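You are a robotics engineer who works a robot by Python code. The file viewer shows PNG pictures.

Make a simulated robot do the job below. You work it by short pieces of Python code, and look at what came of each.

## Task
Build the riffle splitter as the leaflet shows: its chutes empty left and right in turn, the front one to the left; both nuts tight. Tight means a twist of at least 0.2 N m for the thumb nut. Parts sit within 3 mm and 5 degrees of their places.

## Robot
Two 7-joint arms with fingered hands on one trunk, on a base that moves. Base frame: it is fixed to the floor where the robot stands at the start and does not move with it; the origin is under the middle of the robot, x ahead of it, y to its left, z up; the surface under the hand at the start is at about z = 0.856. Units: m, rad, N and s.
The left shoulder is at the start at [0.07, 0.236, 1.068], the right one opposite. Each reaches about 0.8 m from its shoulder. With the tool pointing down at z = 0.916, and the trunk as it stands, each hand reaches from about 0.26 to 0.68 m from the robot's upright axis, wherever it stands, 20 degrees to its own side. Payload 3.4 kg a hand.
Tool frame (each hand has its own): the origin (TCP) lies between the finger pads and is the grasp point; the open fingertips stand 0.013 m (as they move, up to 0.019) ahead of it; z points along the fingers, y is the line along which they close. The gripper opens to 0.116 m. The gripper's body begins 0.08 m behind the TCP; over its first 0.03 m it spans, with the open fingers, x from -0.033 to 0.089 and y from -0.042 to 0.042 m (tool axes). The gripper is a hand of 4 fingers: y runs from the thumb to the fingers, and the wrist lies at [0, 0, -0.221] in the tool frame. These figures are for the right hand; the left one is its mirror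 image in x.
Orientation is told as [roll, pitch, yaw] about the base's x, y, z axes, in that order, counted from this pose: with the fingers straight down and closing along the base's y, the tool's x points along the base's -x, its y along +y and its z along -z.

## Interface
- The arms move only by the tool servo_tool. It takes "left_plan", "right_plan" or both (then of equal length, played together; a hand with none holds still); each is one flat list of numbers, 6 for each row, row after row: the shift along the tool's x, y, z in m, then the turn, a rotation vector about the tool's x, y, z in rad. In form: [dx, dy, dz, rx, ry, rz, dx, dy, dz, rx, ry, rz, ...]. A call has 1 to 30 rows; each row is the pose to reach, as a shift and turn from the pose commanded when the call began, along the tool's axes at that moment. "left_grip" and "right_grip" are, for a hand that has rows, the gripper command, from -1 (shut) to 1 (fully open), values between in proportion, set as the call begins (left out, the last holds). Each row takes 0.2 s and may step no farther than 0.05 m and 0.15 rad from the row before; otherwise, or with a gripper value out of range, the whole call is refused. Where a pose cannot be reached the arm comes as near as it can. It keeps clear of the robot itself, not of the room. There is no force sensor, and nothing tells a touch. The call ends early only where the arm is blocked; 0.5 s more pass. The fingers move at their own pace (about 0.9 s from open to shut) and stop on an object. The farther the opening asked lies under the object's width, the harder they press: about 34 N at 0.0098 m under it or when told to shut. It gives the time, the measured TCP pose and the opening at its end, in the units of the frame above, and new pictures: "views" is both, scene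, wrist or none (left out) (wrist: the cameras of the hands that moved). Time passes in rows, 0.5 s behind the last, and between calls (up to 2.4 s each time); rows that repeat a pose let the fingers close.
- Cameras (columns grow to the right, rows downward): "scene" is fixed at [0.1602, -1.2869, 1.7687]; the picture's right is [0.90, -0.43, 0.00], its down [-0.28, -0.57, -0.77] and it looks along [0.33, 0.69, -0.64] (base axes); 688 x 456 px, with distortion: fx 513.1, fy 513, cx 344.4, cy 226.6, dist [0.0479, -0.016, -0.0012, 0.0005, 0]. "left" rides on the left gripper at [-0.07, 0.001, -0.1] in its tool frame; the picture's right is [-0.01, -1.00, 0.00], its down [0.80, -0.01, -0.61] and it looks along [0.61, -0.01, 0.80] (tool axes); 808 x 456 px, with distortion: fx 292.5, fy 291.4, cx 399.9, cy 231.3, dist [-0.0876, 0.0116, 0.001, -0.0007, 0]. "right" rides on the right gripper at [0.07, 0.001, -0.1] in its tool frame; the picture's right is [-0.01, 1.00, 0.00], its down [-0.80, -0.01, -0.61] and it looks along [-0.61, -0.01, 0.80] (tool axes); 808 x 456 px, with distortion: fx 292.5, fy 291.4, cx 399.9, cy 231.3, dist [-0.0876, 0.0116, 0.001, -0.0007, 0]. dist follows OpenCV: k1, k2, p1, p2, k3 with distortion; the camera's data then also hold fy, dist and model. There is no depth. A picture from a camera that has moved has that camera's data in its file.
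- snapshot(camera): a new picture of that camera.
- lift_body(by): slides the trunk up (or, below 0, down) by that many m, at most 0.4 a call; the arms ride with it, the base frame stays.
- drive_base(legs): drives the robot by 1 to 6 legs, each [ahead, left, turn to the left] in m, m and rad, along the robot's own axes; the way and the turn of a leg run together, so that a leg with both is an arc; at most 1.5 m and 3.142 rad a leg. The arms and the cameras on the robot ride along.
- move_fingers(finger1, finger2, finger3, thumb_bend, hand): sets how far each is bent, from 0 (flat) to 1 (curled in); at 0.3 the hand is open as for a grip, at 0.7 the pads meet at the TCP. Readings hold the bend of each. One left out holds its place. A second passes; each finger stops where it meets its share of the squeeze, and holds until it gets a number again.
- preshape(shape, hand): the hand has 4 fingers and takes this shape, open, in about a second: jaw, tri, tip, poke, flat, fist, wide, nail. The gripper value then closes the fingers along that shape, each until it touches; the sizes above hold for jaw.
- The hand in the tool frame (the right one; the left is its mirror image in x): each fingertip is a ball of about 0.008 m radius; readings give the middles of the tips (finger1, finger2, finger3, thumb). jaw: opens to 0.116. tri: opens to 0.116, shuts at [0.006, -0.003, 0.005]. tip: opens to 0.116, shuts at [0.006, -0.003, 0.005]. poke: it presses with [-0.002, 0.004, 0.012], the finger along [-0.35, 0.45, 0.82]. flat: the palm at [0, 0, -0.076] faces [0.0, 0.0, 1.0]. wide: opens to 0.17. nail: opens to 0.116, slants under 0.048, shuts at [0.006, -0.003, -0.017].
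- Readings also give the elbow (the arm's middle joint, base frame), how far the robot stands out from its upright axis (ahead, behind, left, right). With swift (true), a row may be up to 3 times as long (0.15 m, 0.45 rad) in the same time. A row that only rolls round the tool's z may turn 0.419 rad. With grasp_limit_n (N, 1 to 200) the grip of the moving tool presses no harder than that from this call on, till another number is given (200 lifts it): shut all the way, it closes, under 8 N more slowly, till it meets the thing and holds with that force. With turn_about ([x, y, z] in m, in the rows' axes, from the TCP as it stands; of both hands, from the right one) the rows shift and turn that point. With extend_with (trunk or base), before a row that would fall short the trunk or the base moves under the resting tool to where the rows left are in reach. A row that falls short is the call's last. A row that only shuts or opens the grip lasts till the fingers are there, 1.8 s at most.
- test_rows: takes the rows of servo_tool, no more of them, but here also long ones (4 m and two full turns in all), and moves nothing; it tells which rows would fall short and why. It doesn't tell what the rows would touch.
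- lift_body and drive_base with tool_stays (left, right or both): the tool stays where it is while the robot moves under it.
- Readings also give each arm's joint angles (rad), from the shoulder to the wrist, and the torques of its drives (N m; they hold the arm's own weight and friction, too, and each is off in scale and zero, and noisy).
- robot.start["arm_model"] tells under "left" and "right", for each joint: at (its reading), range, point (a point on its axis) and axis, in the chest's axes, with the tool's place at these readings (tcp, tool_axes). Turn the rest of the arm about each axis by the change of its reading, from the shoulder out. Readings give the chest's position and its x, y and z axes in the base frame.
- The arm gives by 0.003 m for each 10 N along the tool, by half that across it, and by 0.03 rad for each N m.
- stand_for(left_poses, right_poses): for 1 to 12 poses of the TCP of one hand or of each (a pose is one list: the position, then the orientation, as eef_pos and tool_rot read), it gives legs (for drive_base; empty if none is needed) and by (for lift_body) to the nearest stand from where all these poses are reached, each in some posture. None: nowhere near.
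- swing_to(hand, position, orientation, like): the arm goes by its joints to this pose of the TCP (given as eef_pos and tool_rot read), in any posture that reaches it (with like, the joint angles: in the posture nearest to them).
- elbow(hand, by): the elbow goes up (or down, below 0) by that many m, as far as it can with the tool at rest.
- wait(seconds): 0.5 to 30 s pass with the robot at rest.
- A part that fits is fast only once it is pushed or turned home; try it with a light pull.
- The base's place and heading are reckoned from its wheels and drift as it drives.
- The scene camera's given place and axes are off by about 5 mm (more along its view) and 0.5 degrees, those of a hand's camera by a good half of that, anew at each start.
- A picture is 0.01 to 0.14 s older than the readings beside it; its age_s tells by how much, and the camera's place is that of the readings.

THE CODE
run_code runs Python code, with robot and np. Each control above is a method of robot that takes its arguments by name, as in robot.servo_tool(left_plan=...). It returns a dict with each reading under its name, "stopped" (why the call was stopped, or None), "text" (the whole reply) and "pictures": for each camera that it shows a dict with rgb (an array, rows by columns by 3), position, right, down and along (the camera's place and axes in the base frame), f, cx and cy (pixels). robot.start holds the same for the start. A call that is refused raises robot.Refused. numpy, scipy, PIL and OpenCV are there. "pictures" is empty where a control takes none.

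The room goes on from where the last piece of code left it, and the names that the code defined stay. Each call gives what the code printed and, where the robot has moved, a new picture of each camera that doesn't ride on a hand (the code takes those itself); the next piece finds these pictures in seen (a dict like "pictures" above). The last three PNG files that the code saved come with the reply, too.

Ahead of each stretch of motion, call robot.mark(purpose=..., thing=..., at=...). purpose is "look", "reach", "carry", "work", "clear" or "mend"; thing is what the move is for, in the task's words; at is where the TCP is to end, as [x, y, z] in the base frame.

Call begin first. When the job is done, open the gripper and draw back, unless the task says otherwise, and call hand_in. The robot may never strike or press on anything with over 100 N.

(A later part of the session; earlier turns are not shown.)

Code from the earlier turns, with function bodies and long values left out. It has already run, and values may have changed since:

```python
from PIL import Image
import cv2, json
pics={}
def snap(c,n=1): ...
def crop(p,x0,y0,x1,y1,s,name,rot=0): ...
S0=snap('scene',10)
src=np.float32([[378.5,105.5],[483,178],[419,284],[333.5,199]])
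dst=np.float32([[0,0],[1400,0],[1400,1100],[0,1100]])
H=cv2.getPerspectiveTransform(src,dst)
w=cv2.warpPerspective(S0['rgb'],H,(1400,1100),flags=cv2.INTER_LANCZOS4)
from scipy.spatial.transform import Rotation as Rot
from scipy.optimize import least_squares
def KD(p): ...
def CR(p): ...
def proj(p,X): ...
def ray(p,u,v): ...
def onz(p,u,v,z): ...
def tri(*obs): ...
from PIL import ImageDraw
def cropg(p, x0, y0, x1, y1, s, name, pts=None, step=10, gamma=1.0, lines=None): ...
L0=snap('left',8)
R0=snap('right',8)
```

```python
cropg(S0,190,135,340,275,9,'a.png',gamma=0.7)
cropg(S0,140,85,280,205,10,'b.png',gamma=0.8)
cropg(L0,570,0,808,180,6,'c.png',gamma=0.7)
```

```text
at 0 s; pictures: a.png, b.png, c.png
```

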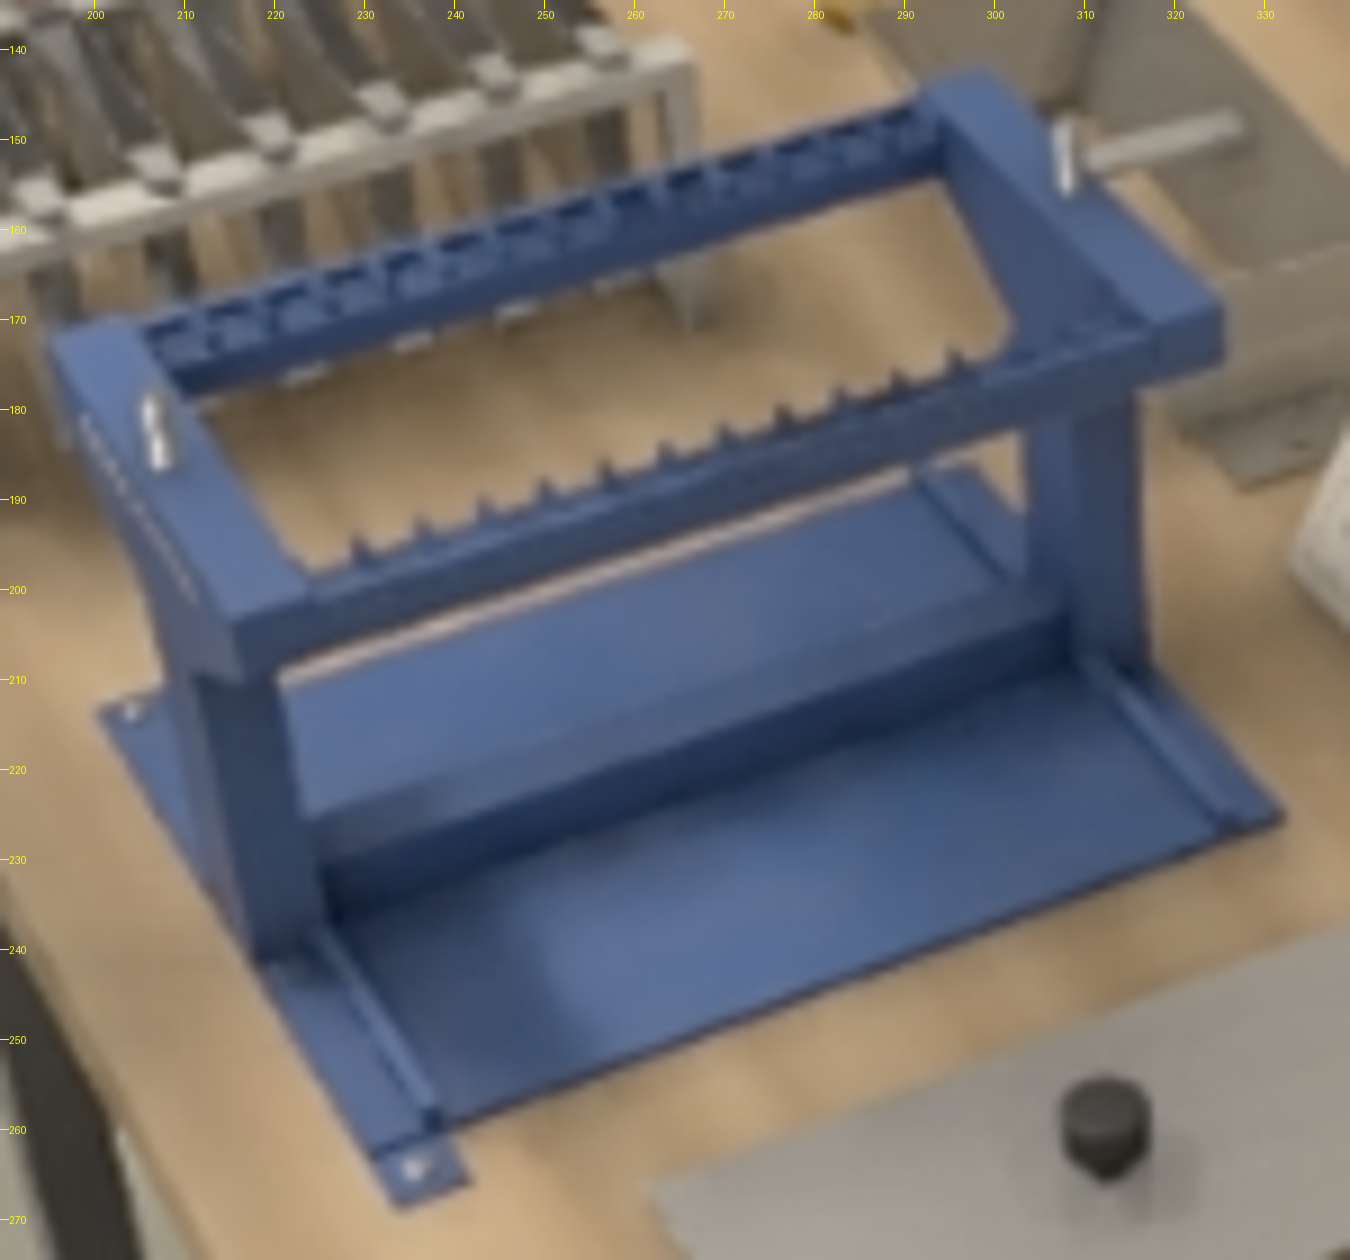

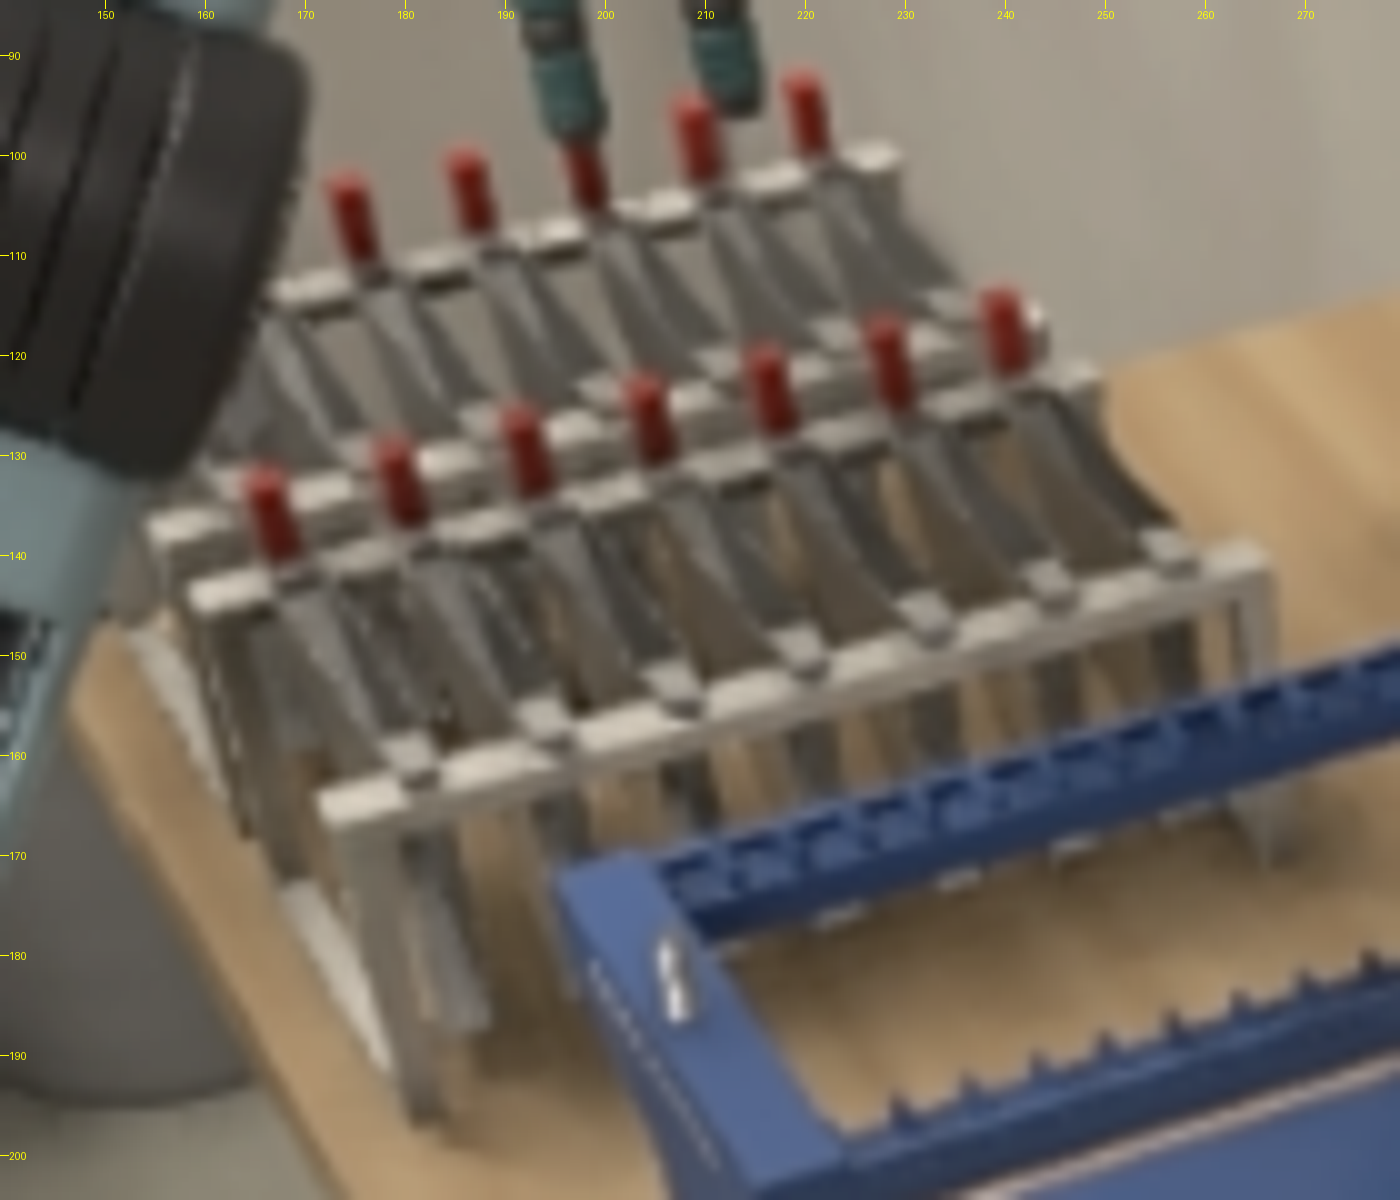

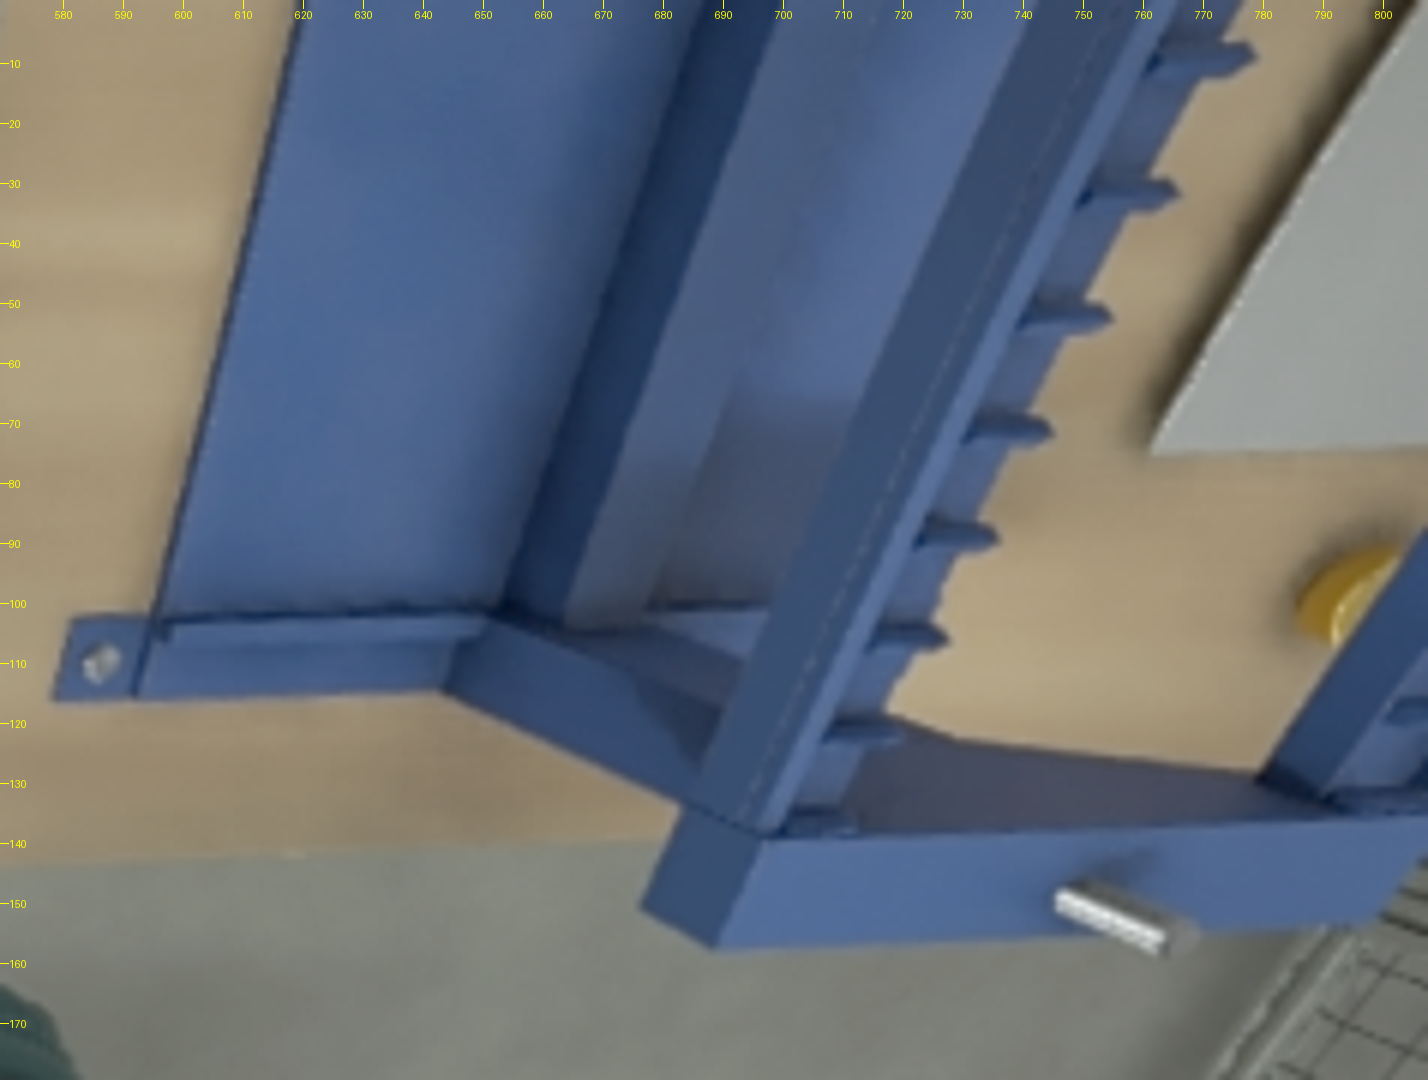

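```python
np.set_printoptions(suppress=True,precision=4,linewidth=160)
P={}
P['NL']=tri((S0,195,172.5),(R0,344.5,29.5),(L0,688.5,157.5))
P['NR']=tri((S0,215,204),(R0,190,57.5))
P['FL']=tri((S0,299,142),(R0,386,266))
P['FR']=tri((S0,325.5,168.5),(R0,287,273))
P['boltL']=tri((S0,204,213.5),(R0,395,31),(L0,586.3,110))
P['studN']=tri((S0,206.5,179),(R0,257.5,56.5),(L0,765.5,155.5))
P['studF']=tri((S0,308,148.5),(R0,332,274))
P['baseFR']=tri((S0,332.3,225),(R0,297.5,214))
sA=[(166,132),(179,129),(191.5,126),(204,122.7),(216,119.8),(228,117),(239.6,114.3)]
rA=[(640,11),(630,52),(619.5,88.5),(610.5,121.5),(601.5,151),(594,177.5)]
lA=[(442.5,156.5),(442.3,125),(442,91),(441.5,52),(441.5,8)]
for i in range(5):
    P[f'A{i}']=tri((S0,*sA[i]),(R0,*rA[i]),(L0,*lA[i]))
    P[f'A{i}_RL']=tri((R0,*rA[i]),(L0,*lA[i]))
for k,v in P.items(): print(k,v)
```

```text
NL (array([ 0.2856, -0.1087,  1.0249]), [array([-4.4,  0.6]), array([0.3, 7.4]), array([ 2.6, -3.8])])
NR (array([ 0.3015, -0.2643,  1.0232]), [array([-2.7,  0.8]), array([1.6, 7.1])])
FL (array([ 0.5923, -0.0816,  1.0181]), [array([-1.6,  2.3]), array([0.9, 5.2])])
FR (array([ 0.6048, -0.2388,  1.0191]), [array([-1.6,  2.2]), array([0.6, 4.4])])
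boltL (array([ 0.2917, -0.0642,  0.8554]), [array([-3.4,  0.8]), array([0.9, 4.1]), array([ 2.1, -2.6])])
studN (array([ 0.3018, -0.1854,  1.0468]), [array([-3.9,  0.7]), array([0.6, 6.2]), array([ 2.7, -3.6])])
studF (array([ 0.5879, -0.1601,  1.04  ]), [array([-1.8,  2.6]), array([0.9, 5.8])])
baseFR (array([ 0.6064, -0.2698,  0.8497]), [array([-1.8,  1.8]), array([0.5, 3.5])])
A0 (array([0.2635, 0.1861, 0.997 ]), [array([-3.7,  1.1]), array([2.3, 8. ]), array([ 3.5, -3.6])])
A0_RL (array([0.2556, 0.1881, 0.9874]), [array([ 0.8, -0.8]), array([ 0.3, -0.7])])
A1 (array([0.3018, 0.1904, 0.9956]), [array([-3.9,  1.2]), array([1.3, 7.8]), array([ 3. , -4.1])])
A1_RL (array([0.2947, 0.1921, 0.9871]), [array([ 0.2, -0.3]), array([ 0.1, -0.2])])
A2 (array([0.3396, 0.194 , 0.9942]), [array([-4. ,  1.5]), array([1.4, 7. ]), array([ 3. , -5.3])])
A2_RL (array([0.333 , 0.1955, 0.986 ]), [array([ 0.4, -0.4]), array([ 0.2, -0.5])])
A3 (array([0.3784, 0.1981, 0.9935]), [array([-4.1,  1.8]), array([1. , 6.8]), array([ 2.8, -6.4])])
A3_RL (array([0.3721, 0.1993, 0.9857]), [array([ 0.2, -0.2]), array([ 0.1, -0.3])])
A4 (array([0.4171, 0.2016, 0.9921]), [array([-3.9,  2.1]), array([0.7, 6.4]), array([ 2.2, -7. ])])
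A4_RL (array([0.4113, 0.2025, 0.985 ]), [array([-0.1,  0.1]), array([-0.1,  0.2])])
at 0 s; pictures: none, as the robot has not moved
```

```python
cropg(R0,20,60,260,330,5,'a.png',gamma=0.8)
cropg(R0,370,200,570,310,7.5,'b.png',gamma=0.8)
cropg(S0,270,115,360,195,14,'c.png',gamma=0.8)
```

```text
at 0 s; pictures: a.png, b.png, c.png
```

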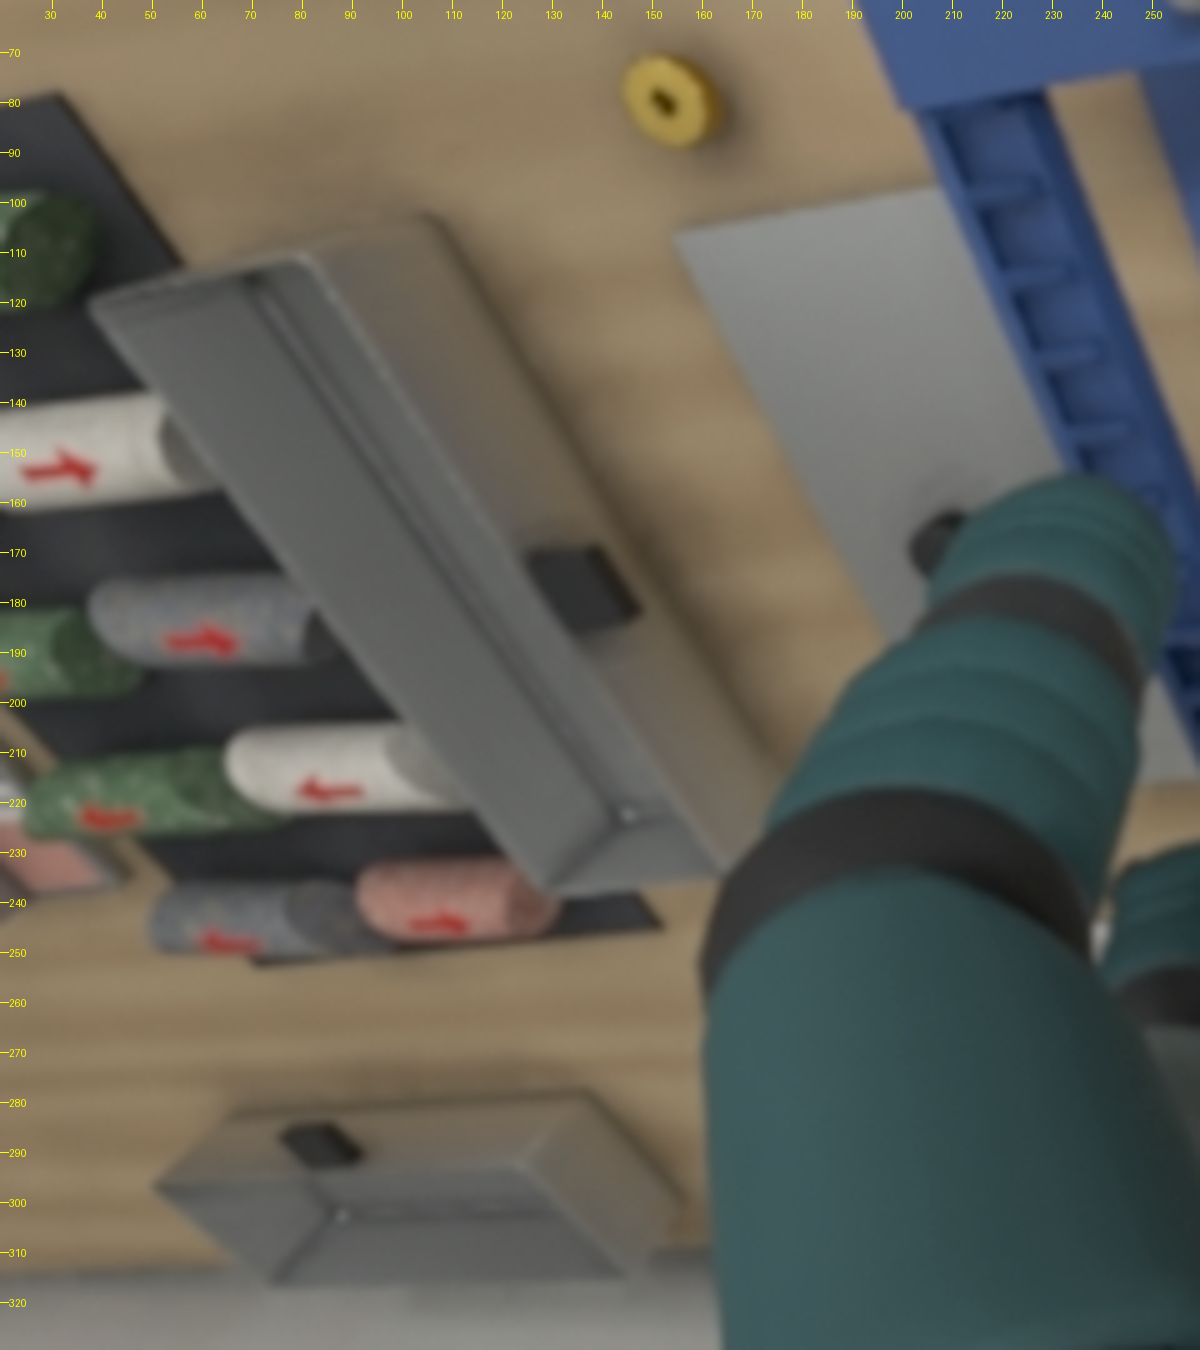

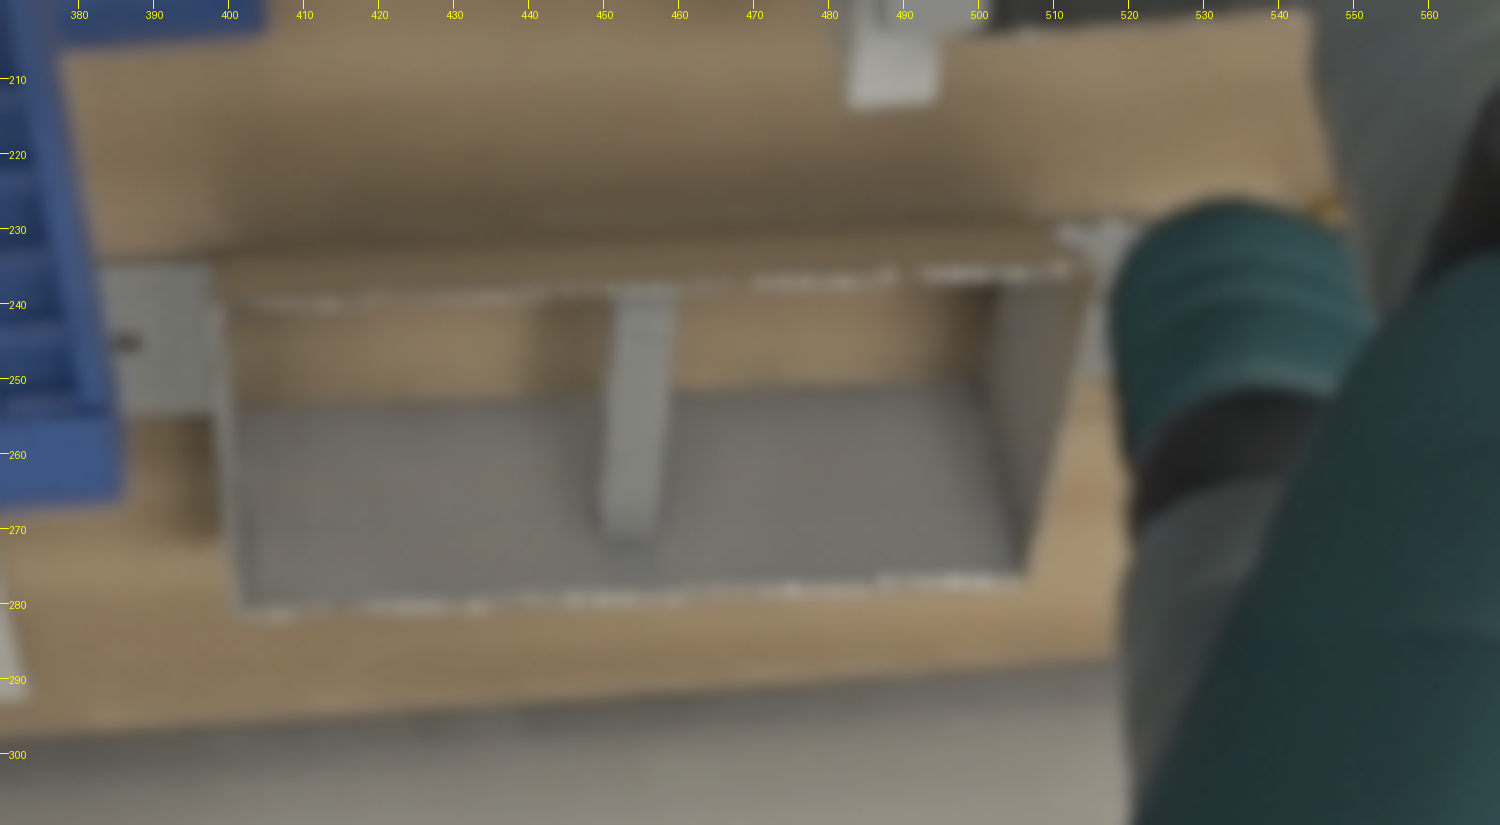

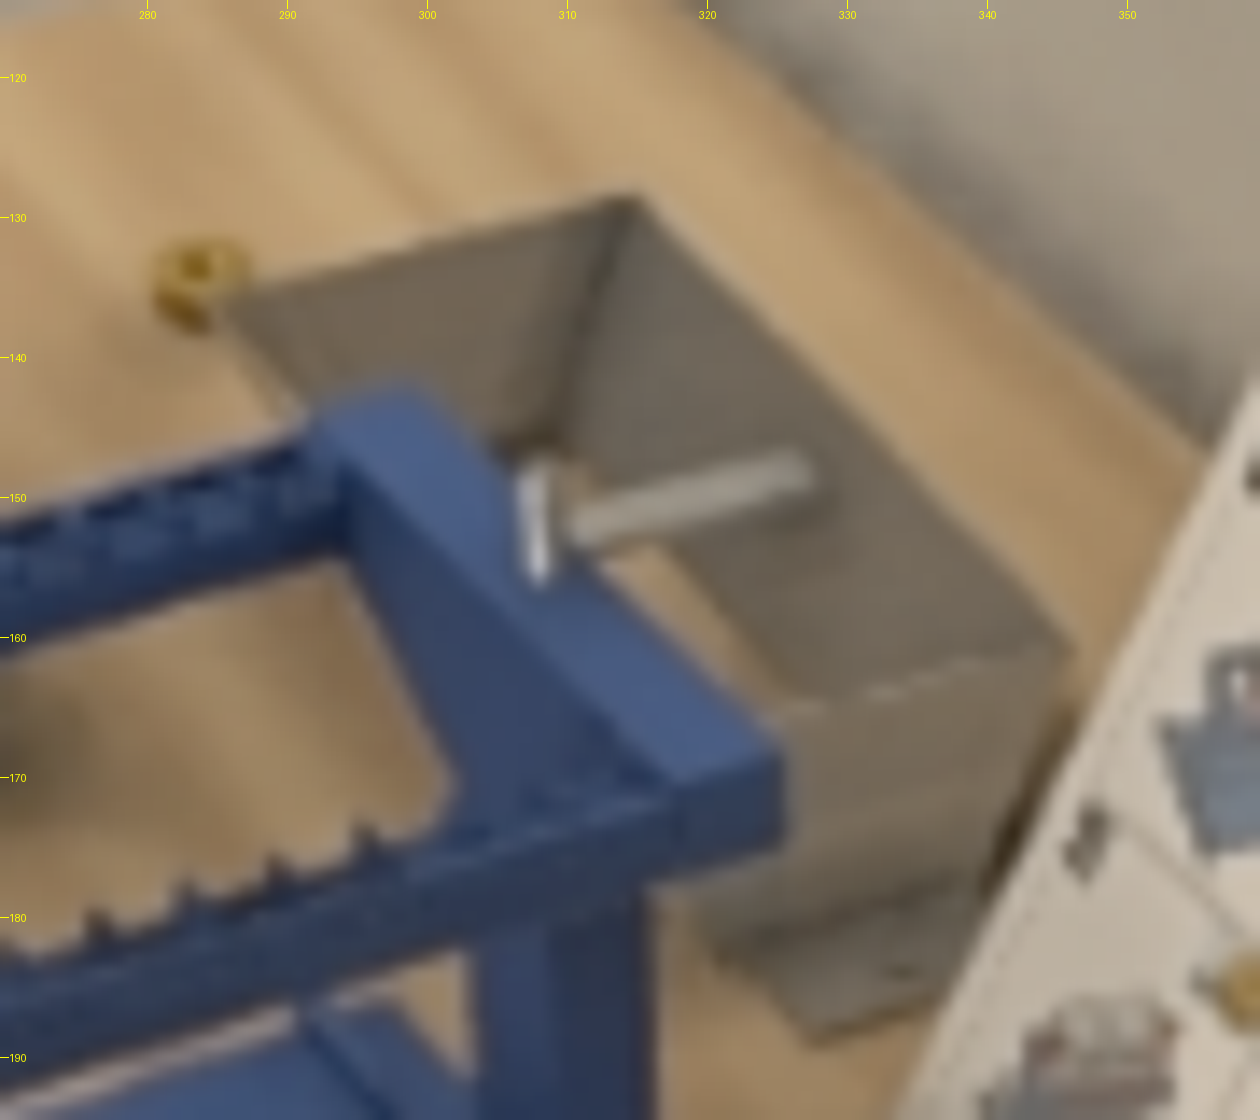

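```python
cropg(S0,245,225,415,365,8.5,'a.png',gamma=0.8)
cropg(S0,485,280,640,420,9,'b.png',gamma=0.8)
cropg(R0,265,230,385,390,8,'c.png',gamma=1.0)
Image.open('c.png').rotate(180).save('c.png')
```

```text
at 0 s; pictures: a.png, b.png, c.png
```

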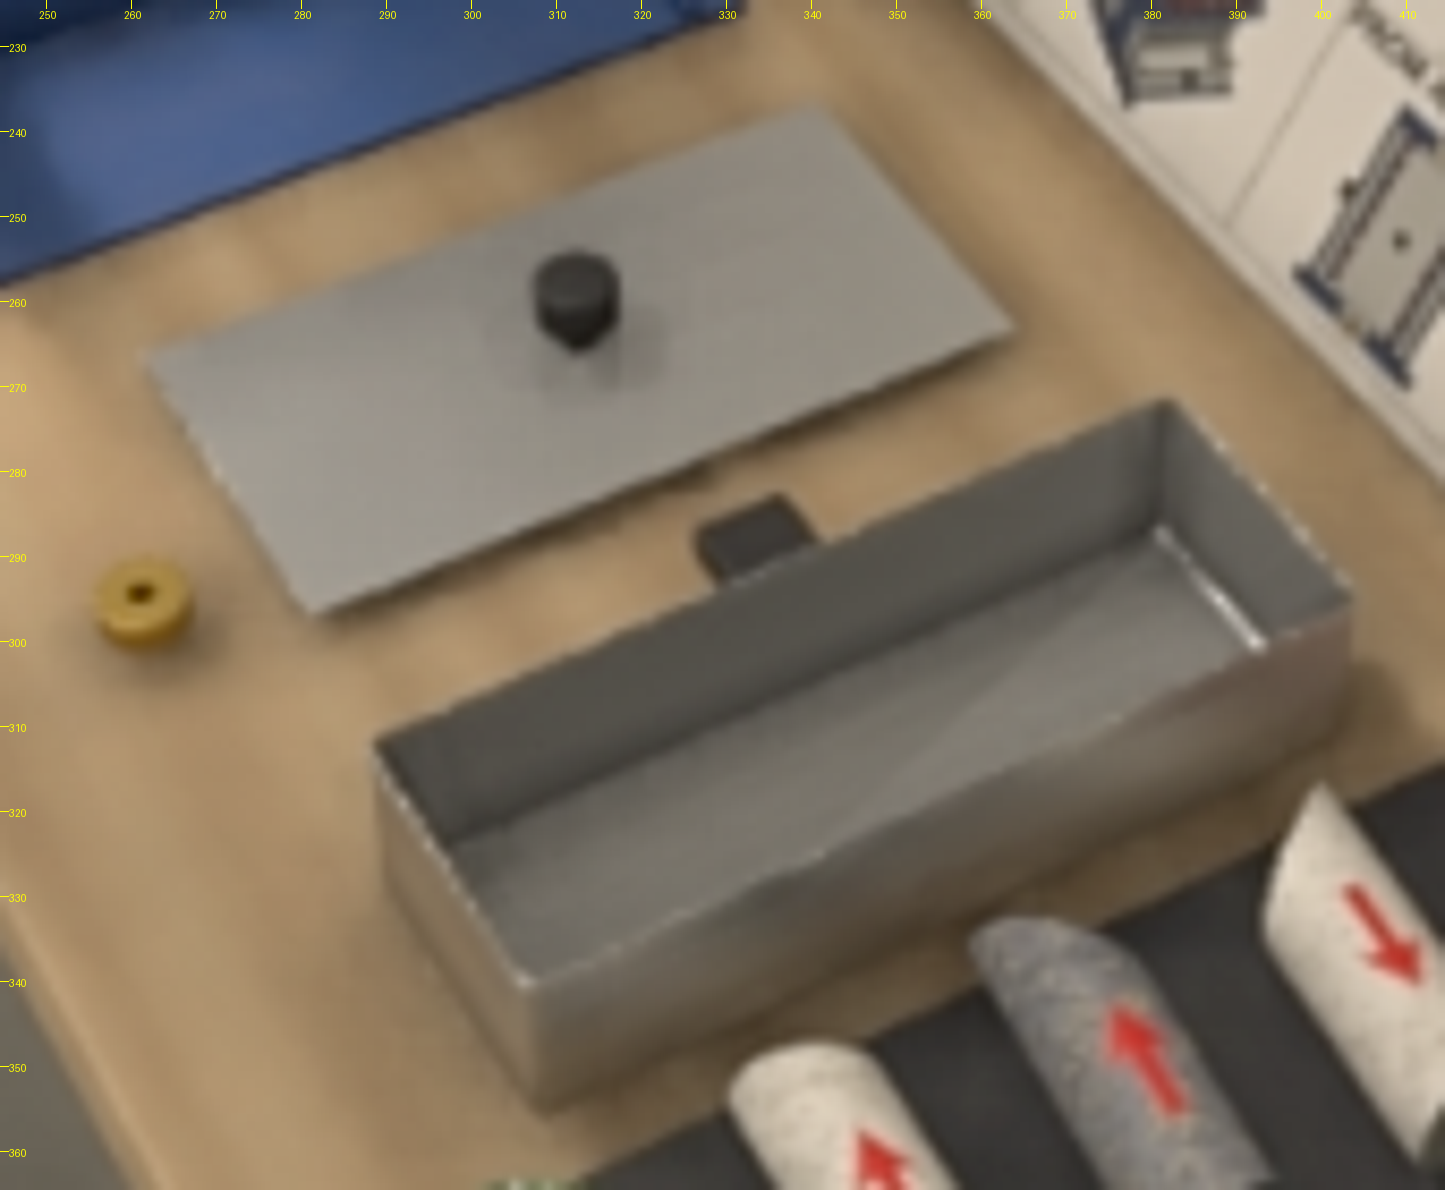

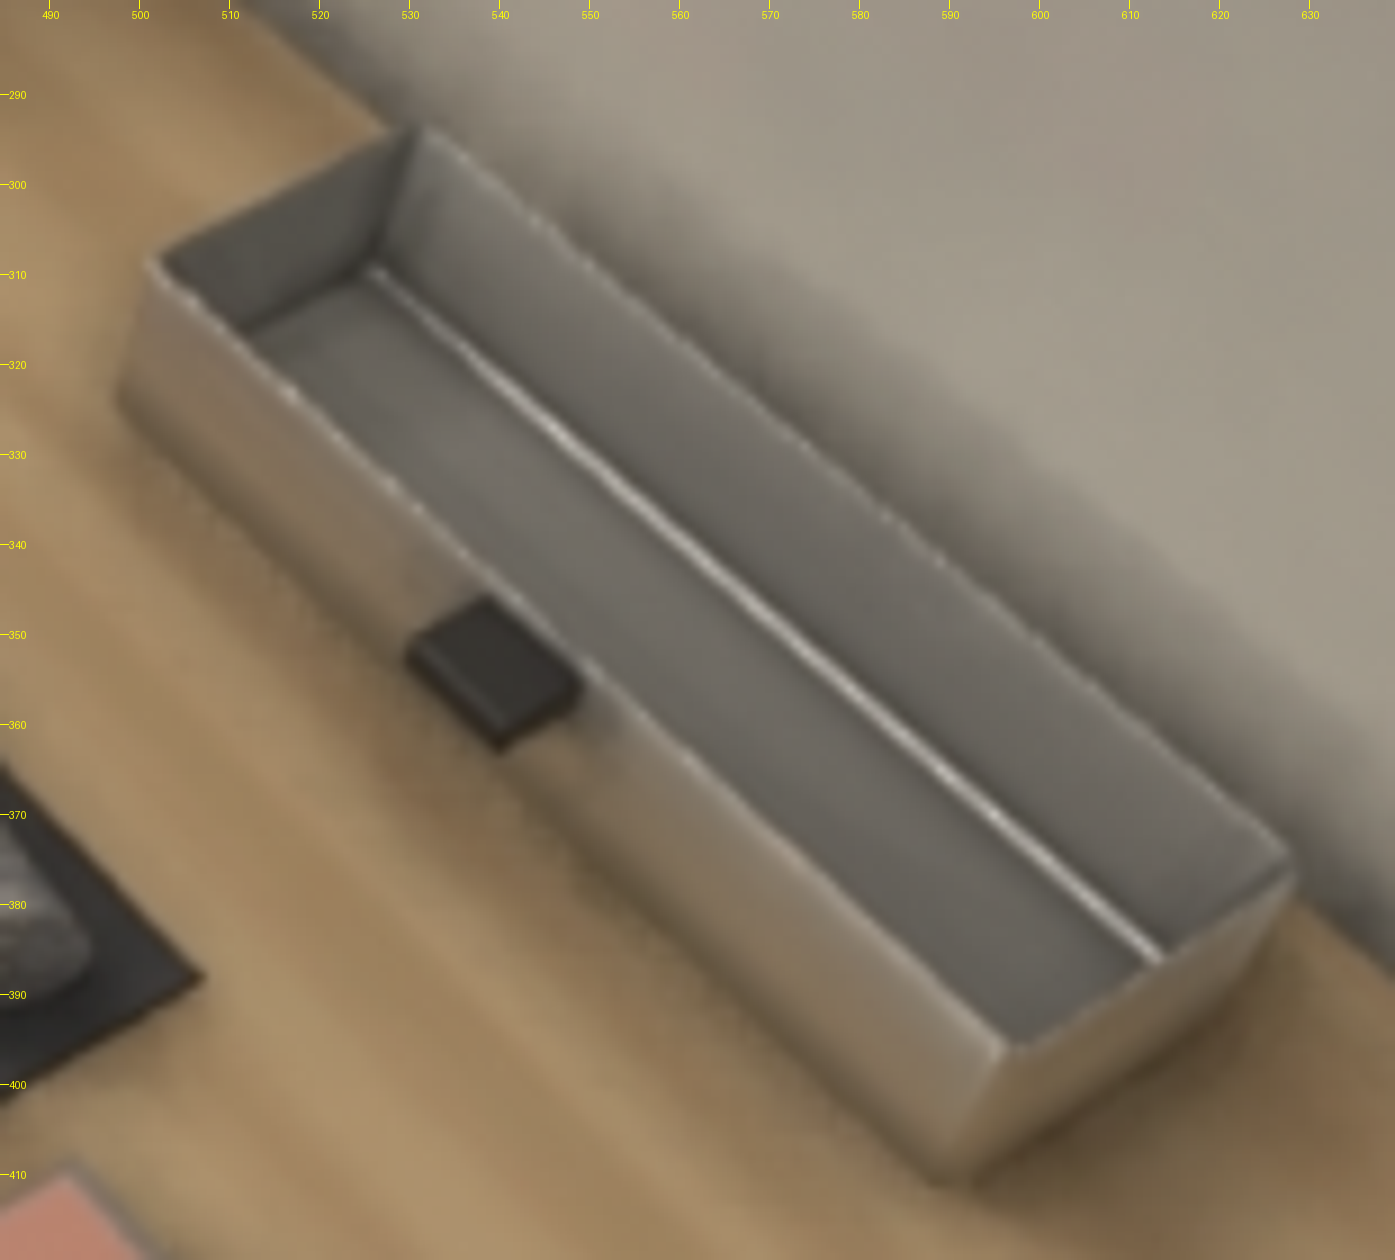

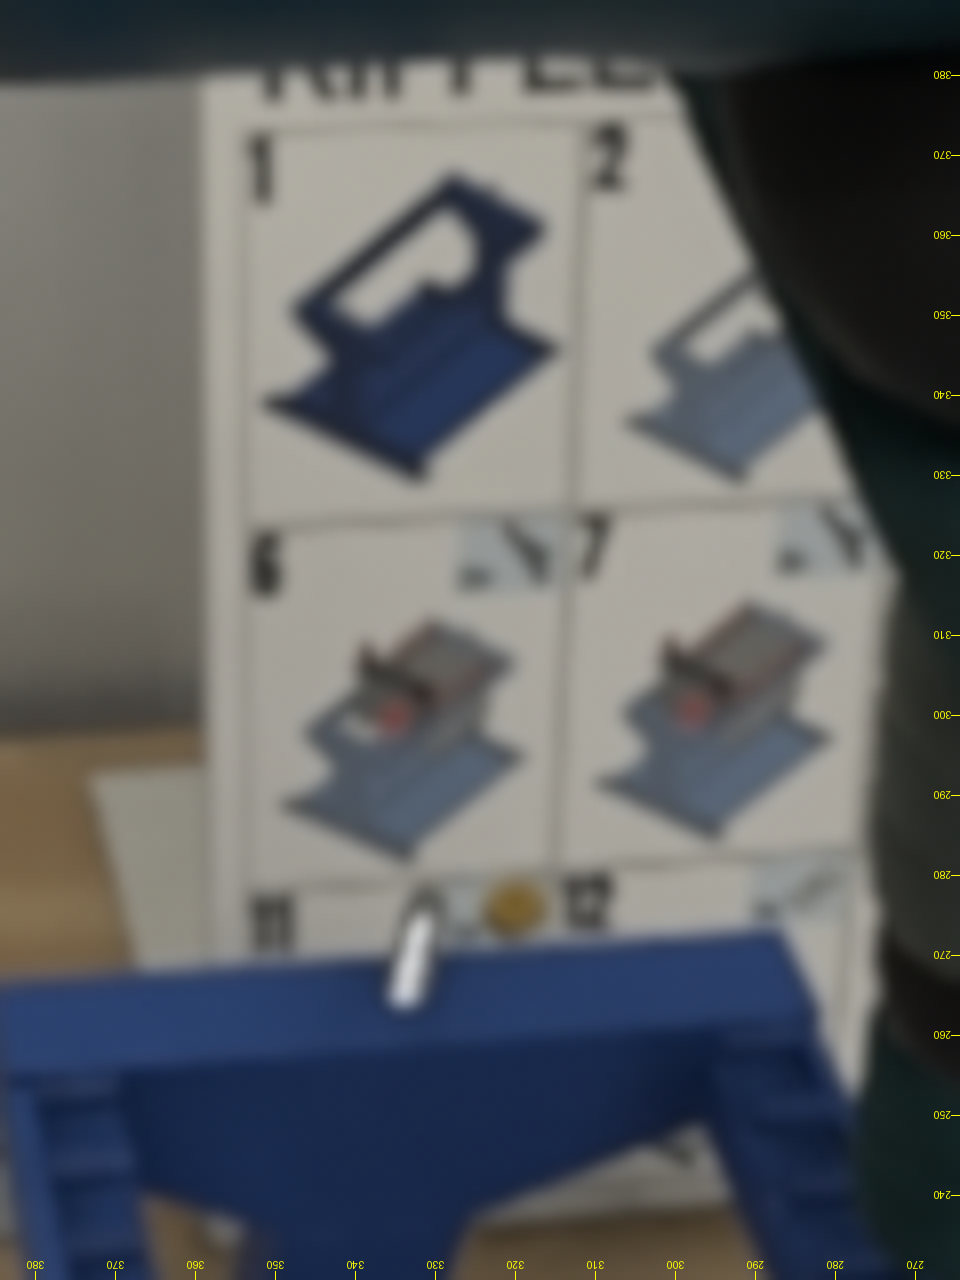

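```python
OBS0={
'NL':[('S',195,172.5),('R',344.5,29.5),('L',688.5,157.5)],
'NR':[('S',215,204),('R',190,57.5)],
'FL':[('S',299,142),('R',386,266)],
'FR':[('S',325.5,168.3),('R',287,273)],
'NLin':[('S',203.5,169.8),('R',348.5,58),('L',696.5,139)],
'boltL':[('S',204,213.5),('R',395,31),('L',586.3,110)],
'earL':[('S',200,213.7),('R',401,21.5),('L',578,116.3)],
'studN':[('S',206.5,179),('R',257.5,56.5),('L',765.5,155.5)],
'studF':[('S',308,148.5),('R',332,274)],
'baseFR':[('S',332.3,225),('R',297.5,214)],
'nut1':[('S',261.1,294.3),('R',152.2,79.8)],
'lidNR':[('S',281.3,297),('R',154.3,106.7)],
'lidNL':[('S',261.3,266.3),('L',761.3,75.3)],
'p1NL':[('S',288.7,311.8),('R',80.5,110.7)],
'p1NR':[('S',306.3,340.3),('R',37.5,120.5)],
'p1FR':[('S',403.7,294.8),('R',128.5,238.5)],
'p1bF':[('S',381,287.3),],
'p2NL':[('S',501.3,308.3),('R',124,291.5)],
'p2NR':[('S',595.7,396),('R',50,297)],
'p2FL':[('S',531.5,293.3),('R',145.5,315)],
'p2FR':[('S',628.8,375.8),('R',73.5,317)],
'p2bNL':[('S',497,324.5),('R',136.5,277.5)],
'matNL':[('S',288.3,375.3),('R',31.5,78)],
'matFR':[('S',507.3,388),('R',69.5,252.5)],
'hFR':[('S',346.3,161),('R',401.5,281.5)],
'hFL':[('S',315.3,128.3),('R',506,277)],
'hNL':[('S',285.3,136.3),('R',516,235)],
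'hhole':[('S',333.8,184),('R',386.3,245.2)],
'rackA_NR':[('S',171.5,164.3),('L',541.5,160)],
}
for i in range(5): OBS0[f'A{i}']=[('S',*sA[i]),('R',*rA[i]),('L',*lA[i])]
OBS0['A5']=[('S',*sA[5]),('R',*rA[5])]
del OBS0['p1bF']
def pert(p,d):
    q=dict(p); R=CR(p); R2=Rot.from_rotvec(d[3:6]).as_matrix()@R
    q['position']=p['position']+R.T@d[:3]; q['right'],q['down'],q['along']=R2
    return q
cams={'S':S0,'R':R0,'L':L0}
names=list(OBS0)
X0=np.array([tri(*[(cams[c],u,v) for c,u,v in OBS0[n]])[0] for n in names])
def res(x):
    cs={c:pert(cams[c],x[6*i:6*i+6]) for i,c in enumerate('SRL')}
    X=x[18:].reshape(-1,3); r=[]
    for n,Xi in zip(names,X):
        for c,u,v in OBS0[n]: r+=list((proj(cs[c],Xi)[0]-[u,v])/0.5)
        if n in('p2bNL',): r.append((Xi[2]-0.856)/0.002)
        if n in('matNL','matFR','baseFR','earL'): r.append((Xi[2]-0.858)/0.002)
    r+=list(x[:6]/np.array([.004,.004,.008,.007,.007,.007]))
    r+=list(x[6:12]/np.array([.002,.002,.004,.004,.004,.004]))
    r+=list(x[12:18]/np.array([.002,.002,.004,.004,.004,.004]))
    return np.array(r)
sol=least_squares(res,np.r_[np.zeros(18),X0.ravel()],loss='soft_l1')
print(sol.x[:18].reshape(3,6), np.sqrt(np.mean(sol.fun**2)))
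S0c,R0c,L0c=[pert(cams[c],sol.x[6*i:6*i+6]) for i,c in enumerate('SRL')]
dS,dR,dL=sol.x[:18].reshape(3,6)
cs={'S':S0c,'R':R0c,'L':L0c}
W0={}
for n,Xi in zip(names,sol.x[18:].reshape(-1,3)):
    W0[n]=Xi; print(n,Xi,[tuple((proj(cs[c],Xi)[0]-[u,v]).round(1)) for c,u,v in OBS0[n]])
```

```text
[[-0.0049 -0.0025  0.0055  0.0023  0.0079  0.0048]
 [ 0.0003  0.0047 -0.0057  0.0002 -0.001  -0.0013]
 [ 0.0014  0.0009 -0.0008  0.001  -0.0011  0.0003]] 0.5956896103918942
NL [ 0.2803 -0.1089  1.0266] [(np.float64(-0.6), np.float64(-0.5)), (np.float64(-0.4), np.float64(0.4)), (np.float64(-0.5), np.float64(0.1))]
NR [ 0.2954 -0.2651  1.0263] [(np.float64(0.6), np.float64(-0.1)), (np.float64(-0.0), np.float64(-0.2))]
FL [ 0.5799 -0.0817  1.027 ] [(np.float64(0.1), np.float64(-0.2)), (np.float64(-0.0), np.float64(-0.1))]
FR [ 0.5939 -0.236   1.0271] [(np.float64(0.2), np.float64(-0.2)), (np.float64(-0.0), np.float64(-0.2))]
NLin [ 0.304  -0.1071  1.0258] [(np.float64(-0.0), np.float64(0.0)), (np.float64(0.1), np.float64(-0.4)), (np.float64(0.3), np.float64(-0.4))]
boltL [ 0.2869 -0.0643  0.8565] [(np.float64(0.5), np.float64(-0.0)), (np.float64(0.1), np.float64(-0.2)), (np.float64(0.1), np.float64(0.0))]
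earL [ 0.2753 -0.0555  0.8538] [(np.float64(-0.1), np.float64(-0.1)), (np.float64(0.2), np.float64(-0.0)), (np.float64(0.3), np.float64(0.0))]
studN [ 0.2974 -0.1862  1.0488] [(np.float64(0.2), np.float64(-0.3)), (np.float64(-0.1), np.float64(-0.0)), (np.float64(-0.1), np.float64(-0.0))]
studF [ 0.576  -0.1587  1.0475] [(np.float64(-0.2), np.float64(0.3)), (np.float64(0.0), np.float64(0.2))]
baseFR [ 0.5966 -0.2674  0.8578] [(np.float64(0.3), np.float64(-0.3)), (np.float64(-0.0), np.float64(-0.3))]
nut1 [ 0.3327 -0.4434  0.8687] [(np.float64(-0.0), np.float64(0.0)), (np.float64(0.0), np.float64(0.0))]
lidNR [ 0.3748 -0.4655  0.8616] [(np.float64(0.1), np.float64(-0.0)), (np.float64(-0.0), np.float64(-0.0))]
lidNL [ 0.3641 -0.3457  0.8617] [(np.float64(-0.1), np.float64(0.0)), (np.float64(0.0), np.float64(-0.1))]
p1NL [ 0.362  -0.5555  0.9085] [(np.float64(-0.6), np.float64(0.2)), (np.float64(0.0), np.float64(0.3))]
p1NR [ 0.3702 -0.6434  0.909 ] [(np.float64(0.4), np.float64(-0.2)), (np.float64(-0.0), np.float64(-0.3))]
p1FR [ 0.6158 -0.619   0.9089] [(np.float64(0.2), np.float64(-0.2)), (np.float64(-0.0), np.float64(-0.3))]
p2NL [ 0.7881 -0.7432  0.9065] [(np.float64(-0.3), np.float64(0.4)), (np.float64(0.1), np.float64(0.8))]
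p2NR [ 0.8102 -0.9873  0.9072] [(np.float64(0.2), np.float64(-0.3)), (np.float64(-0.1), np.float64(-0.9))]
p2FL [ 0.8777 -0.7361  0.9073] [(np.float64(-0.1), np.float64(0.1)), (np.float64(0.0), np.float64(0.2))]
p2FR [ 0.8985 -0.9818  0.9082] [(np.float64(-0.1), np.float64(0.1)), (np.float64(0.0), np.float64(0.2))]
p2bNL [ 0.7873 -0.7453  0.8561] [(np.float64(0.1), np.float64(-0.1)), (np.float64(-0.0), np.float64(-0.1))]
matNL [ 0.3146 -0.6708  0.8569] [(np.float64(-0.6), np.float64(0.1)), (np.float64(-0.1), np.float64(0.4))]
matFR [ 0.701  -0.8853  0.8582] [(np.float64(-0.2), np.float64(0.2)), (np.float64(0.1), np.float64(0.5))]
hFR [ 0.7384 -0.0592  0.9105] [(np.float64(0.3), np.float64(-0.8)), (np.float64(-0.1), np.float64(-0.5))]
hFL [0.7278 0.1646 0.9123] [(np.float64(0.1), np.float64(-0.2)), (np.float64(-0.0), np.float64(-0.1))]
hNL [0.6177 0.1621 0.9077] [(np.float64(-0.2), np.float64(0.4)), (np.float64(0.0), np.float64(0.2))]
hhole [ 0.68   -0.0912  0.8594] [(np.float64(0.1), np.float64(-0.1)), (np.float64(-0.0), np.float64(-0.1))]
rackA_NR [0.2438 0.047  0.9688] [(np.float64(1.4), np.float64(0.0)), (np.float64(-0.1), np.float64(0.3))]
A0 [0.257  0.1878 0.9961] [(np.float64(0.0), np.float64(0.3)), (np.float64(0.0), np.float64(0.2)), (np.float64(-0.0), np.float64(0.2))]
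A1 [0.2957 0.1918 0.996 ] [(np.float64(-0.1), np.float64(0.0)), (np.float64(-0.2), np.float64(0.3)), (np.float64(-0.2), np.float64(0.5))]
A2 [0.3337 0.195  0.9953] [(np.float64(-0.1), np.float64(0.2)), (np.float64(0.1), np.float64(-0.0)), (np.float64(0.1), np.float64(-0.1))]
A3 [0.3722 0.1988 0.9954] [(np.float64(-0.3), np.float64(0.4)), (np.float64(0.2), np.float64(-0.0)), (np.float64(0.1), np.float64(-0.2))]
A4 [0.4108 0.2018 0.9951] [(np.float64(-0.2), np.float64(0.4)), (np.float64(0.1), np.float64(0.0)), (np.float64(0.1), np.float64(-0.1))]
A5 [0.4496 0.2063 0.9944] [(np.float64(-0.3), np.float64(0.3)), (np.float64(0.0), np.float64(0.2))]
at 0 s; pictures: none, as the robot has not moved
```

```python
AM=robot.start['arm_model']
R00=np.diag([-1.,1,-1])
def rpy2R(rpy): return Rot.from_euler('xyz',rpy).as_matrix()@R00
def R2rpy(R): return Rot.from_matrix(R@R00.T).as_euler('xyz')
def Rz(a): return Rot.from_euler('z',a).as_matrix()
def fk(h,q,full=False):
    m=AM[h]; R=np.eye(3); t=np.zeros(3); pts=[]
    for i in range(7):
        a=np.array(m['axis'][i]);a=a/np.linalg.norm(a); p=np.array(m['point'][i])
        pts.append(R@p+t)
        Ri=Rot.from_rotvec(a*(q[i]-m['at'][i])).as_matrix()
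        t=t+R@(p-Ri@p); R=R@Ri
    P=R@np.array(m['tcp'])+t; Rt=R@np.array(m['tool_axes']).T
    return (P,Rt,np.array(pts)) if full else (P,Rt)
def ik(h,P,R,q0,wq=0.02):
    rg=np.array(AM[h]['range']); lo,hi=rg[:,0]+0.03,rg[:,1]-0.03
    def f(q):
        p,r=fk(h,q)
        return np.r_[(p-P)*10,Rot.from_matrix(r@R.T).as_rotvec()*2,wq*(q-q0)]
    s=least_squares(f,np.clip(q0,lo+1e-3,hi-1e-3),bounds=(lo,hi))
    p,r=fk(h,s.x)
    return s.x,np.linalg.norm(p-P),np.linalg.norm(Rot.from_matrix(r@R.T).as_rotvec())
print(fk('left',AM['left']['at'],True))
rB=[(774,-3),(782,46),(759,83),(741,116),(726,144),(712,169),(699,193)]
lB=[(301,169),(292.5,140),(283,107),(272.5,71),(261,29)]
for i in range(1,5): print('B',i,tri((R0c,*rB[i]),(L0c,*lB[i])))
print(tri((R0c,699,193),(S0c,219.7,92.7)))
print('nut2',onz(S0c,283.5,133.6,0.869))
print('knob',onz(S0c,312.4,257.7,0.89),onz(S0c,312.6,265.5,0.862))
print('table edge',onz(L0c,600,142.5,0.855),onz(L0c,420,154,0.855),onz(R0c,0,62,0.855),onz(R0c,240,5,0.855))
print('leaf',onz(S0c,419,284,0.855),onz(S0c,333.5,199,0.855))
```

```text
(array([0.327 , 0.243 , 0.1675]), array([[-1.    ,  0.0001,  0.0025],
       [ 0.0001,  1.    ,  0.0006],
       [-0.0025,  0.0006, -1.    ]]), array([[0.0682, 0.1685, 0.0003],
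       [0.0682, 0.2354, 0.0004],
       [0.0701, 0.2814, 0.0683],
       [0.0966, 0.373 , 0.2367],
       [0.1691, 0.3433, 0.3008],
       [0.3264, 0.2429, 0.3889],
       [0.3266, 0.2429, 0.3339]]))
B 1 (array([0.2785, 0.3679, 1.0006]), [array([-0.9,  0.6]), array([-0.2,  0.6])])
B 2 (array([0.3168, 0.372 , 0.9981]), [array([-0.2,  0.2]), array([-0.1,  0.2])])
B 3 (array([0.3553, 0.3752, 0.9983]), [array([ 0.6, -0.4]), array([ 0.2, -0.7])])
B 4 (array([0.394 , 0.3796, 0.9966]), [array([-0.,  0.]), array([-0.,  0.])])
(array([0.4719, 0.3878, 0.9946]), [array([0. , 0.2]), array([-0.1,  0.1])])
nut2 [0.6408 0.2491 0.869 ]
knob [ 0.4825 -0.3999  0.89  ] [ 0.4823 -0.3986  0.862 ]
table edge [ 0.2327 -0.1113  0.855 ] [0.2018 0.2047 0.855 ] [ 0.2881 -0.709   0.855 ] [ 0.2462 -0.2789  0.855 ]
leaf [ 0.6956 -0.5629  0.855 ] [ 0.6495 -0.156   0.855 ]
at 0 s; pictures: none, as the robot has not moved
```

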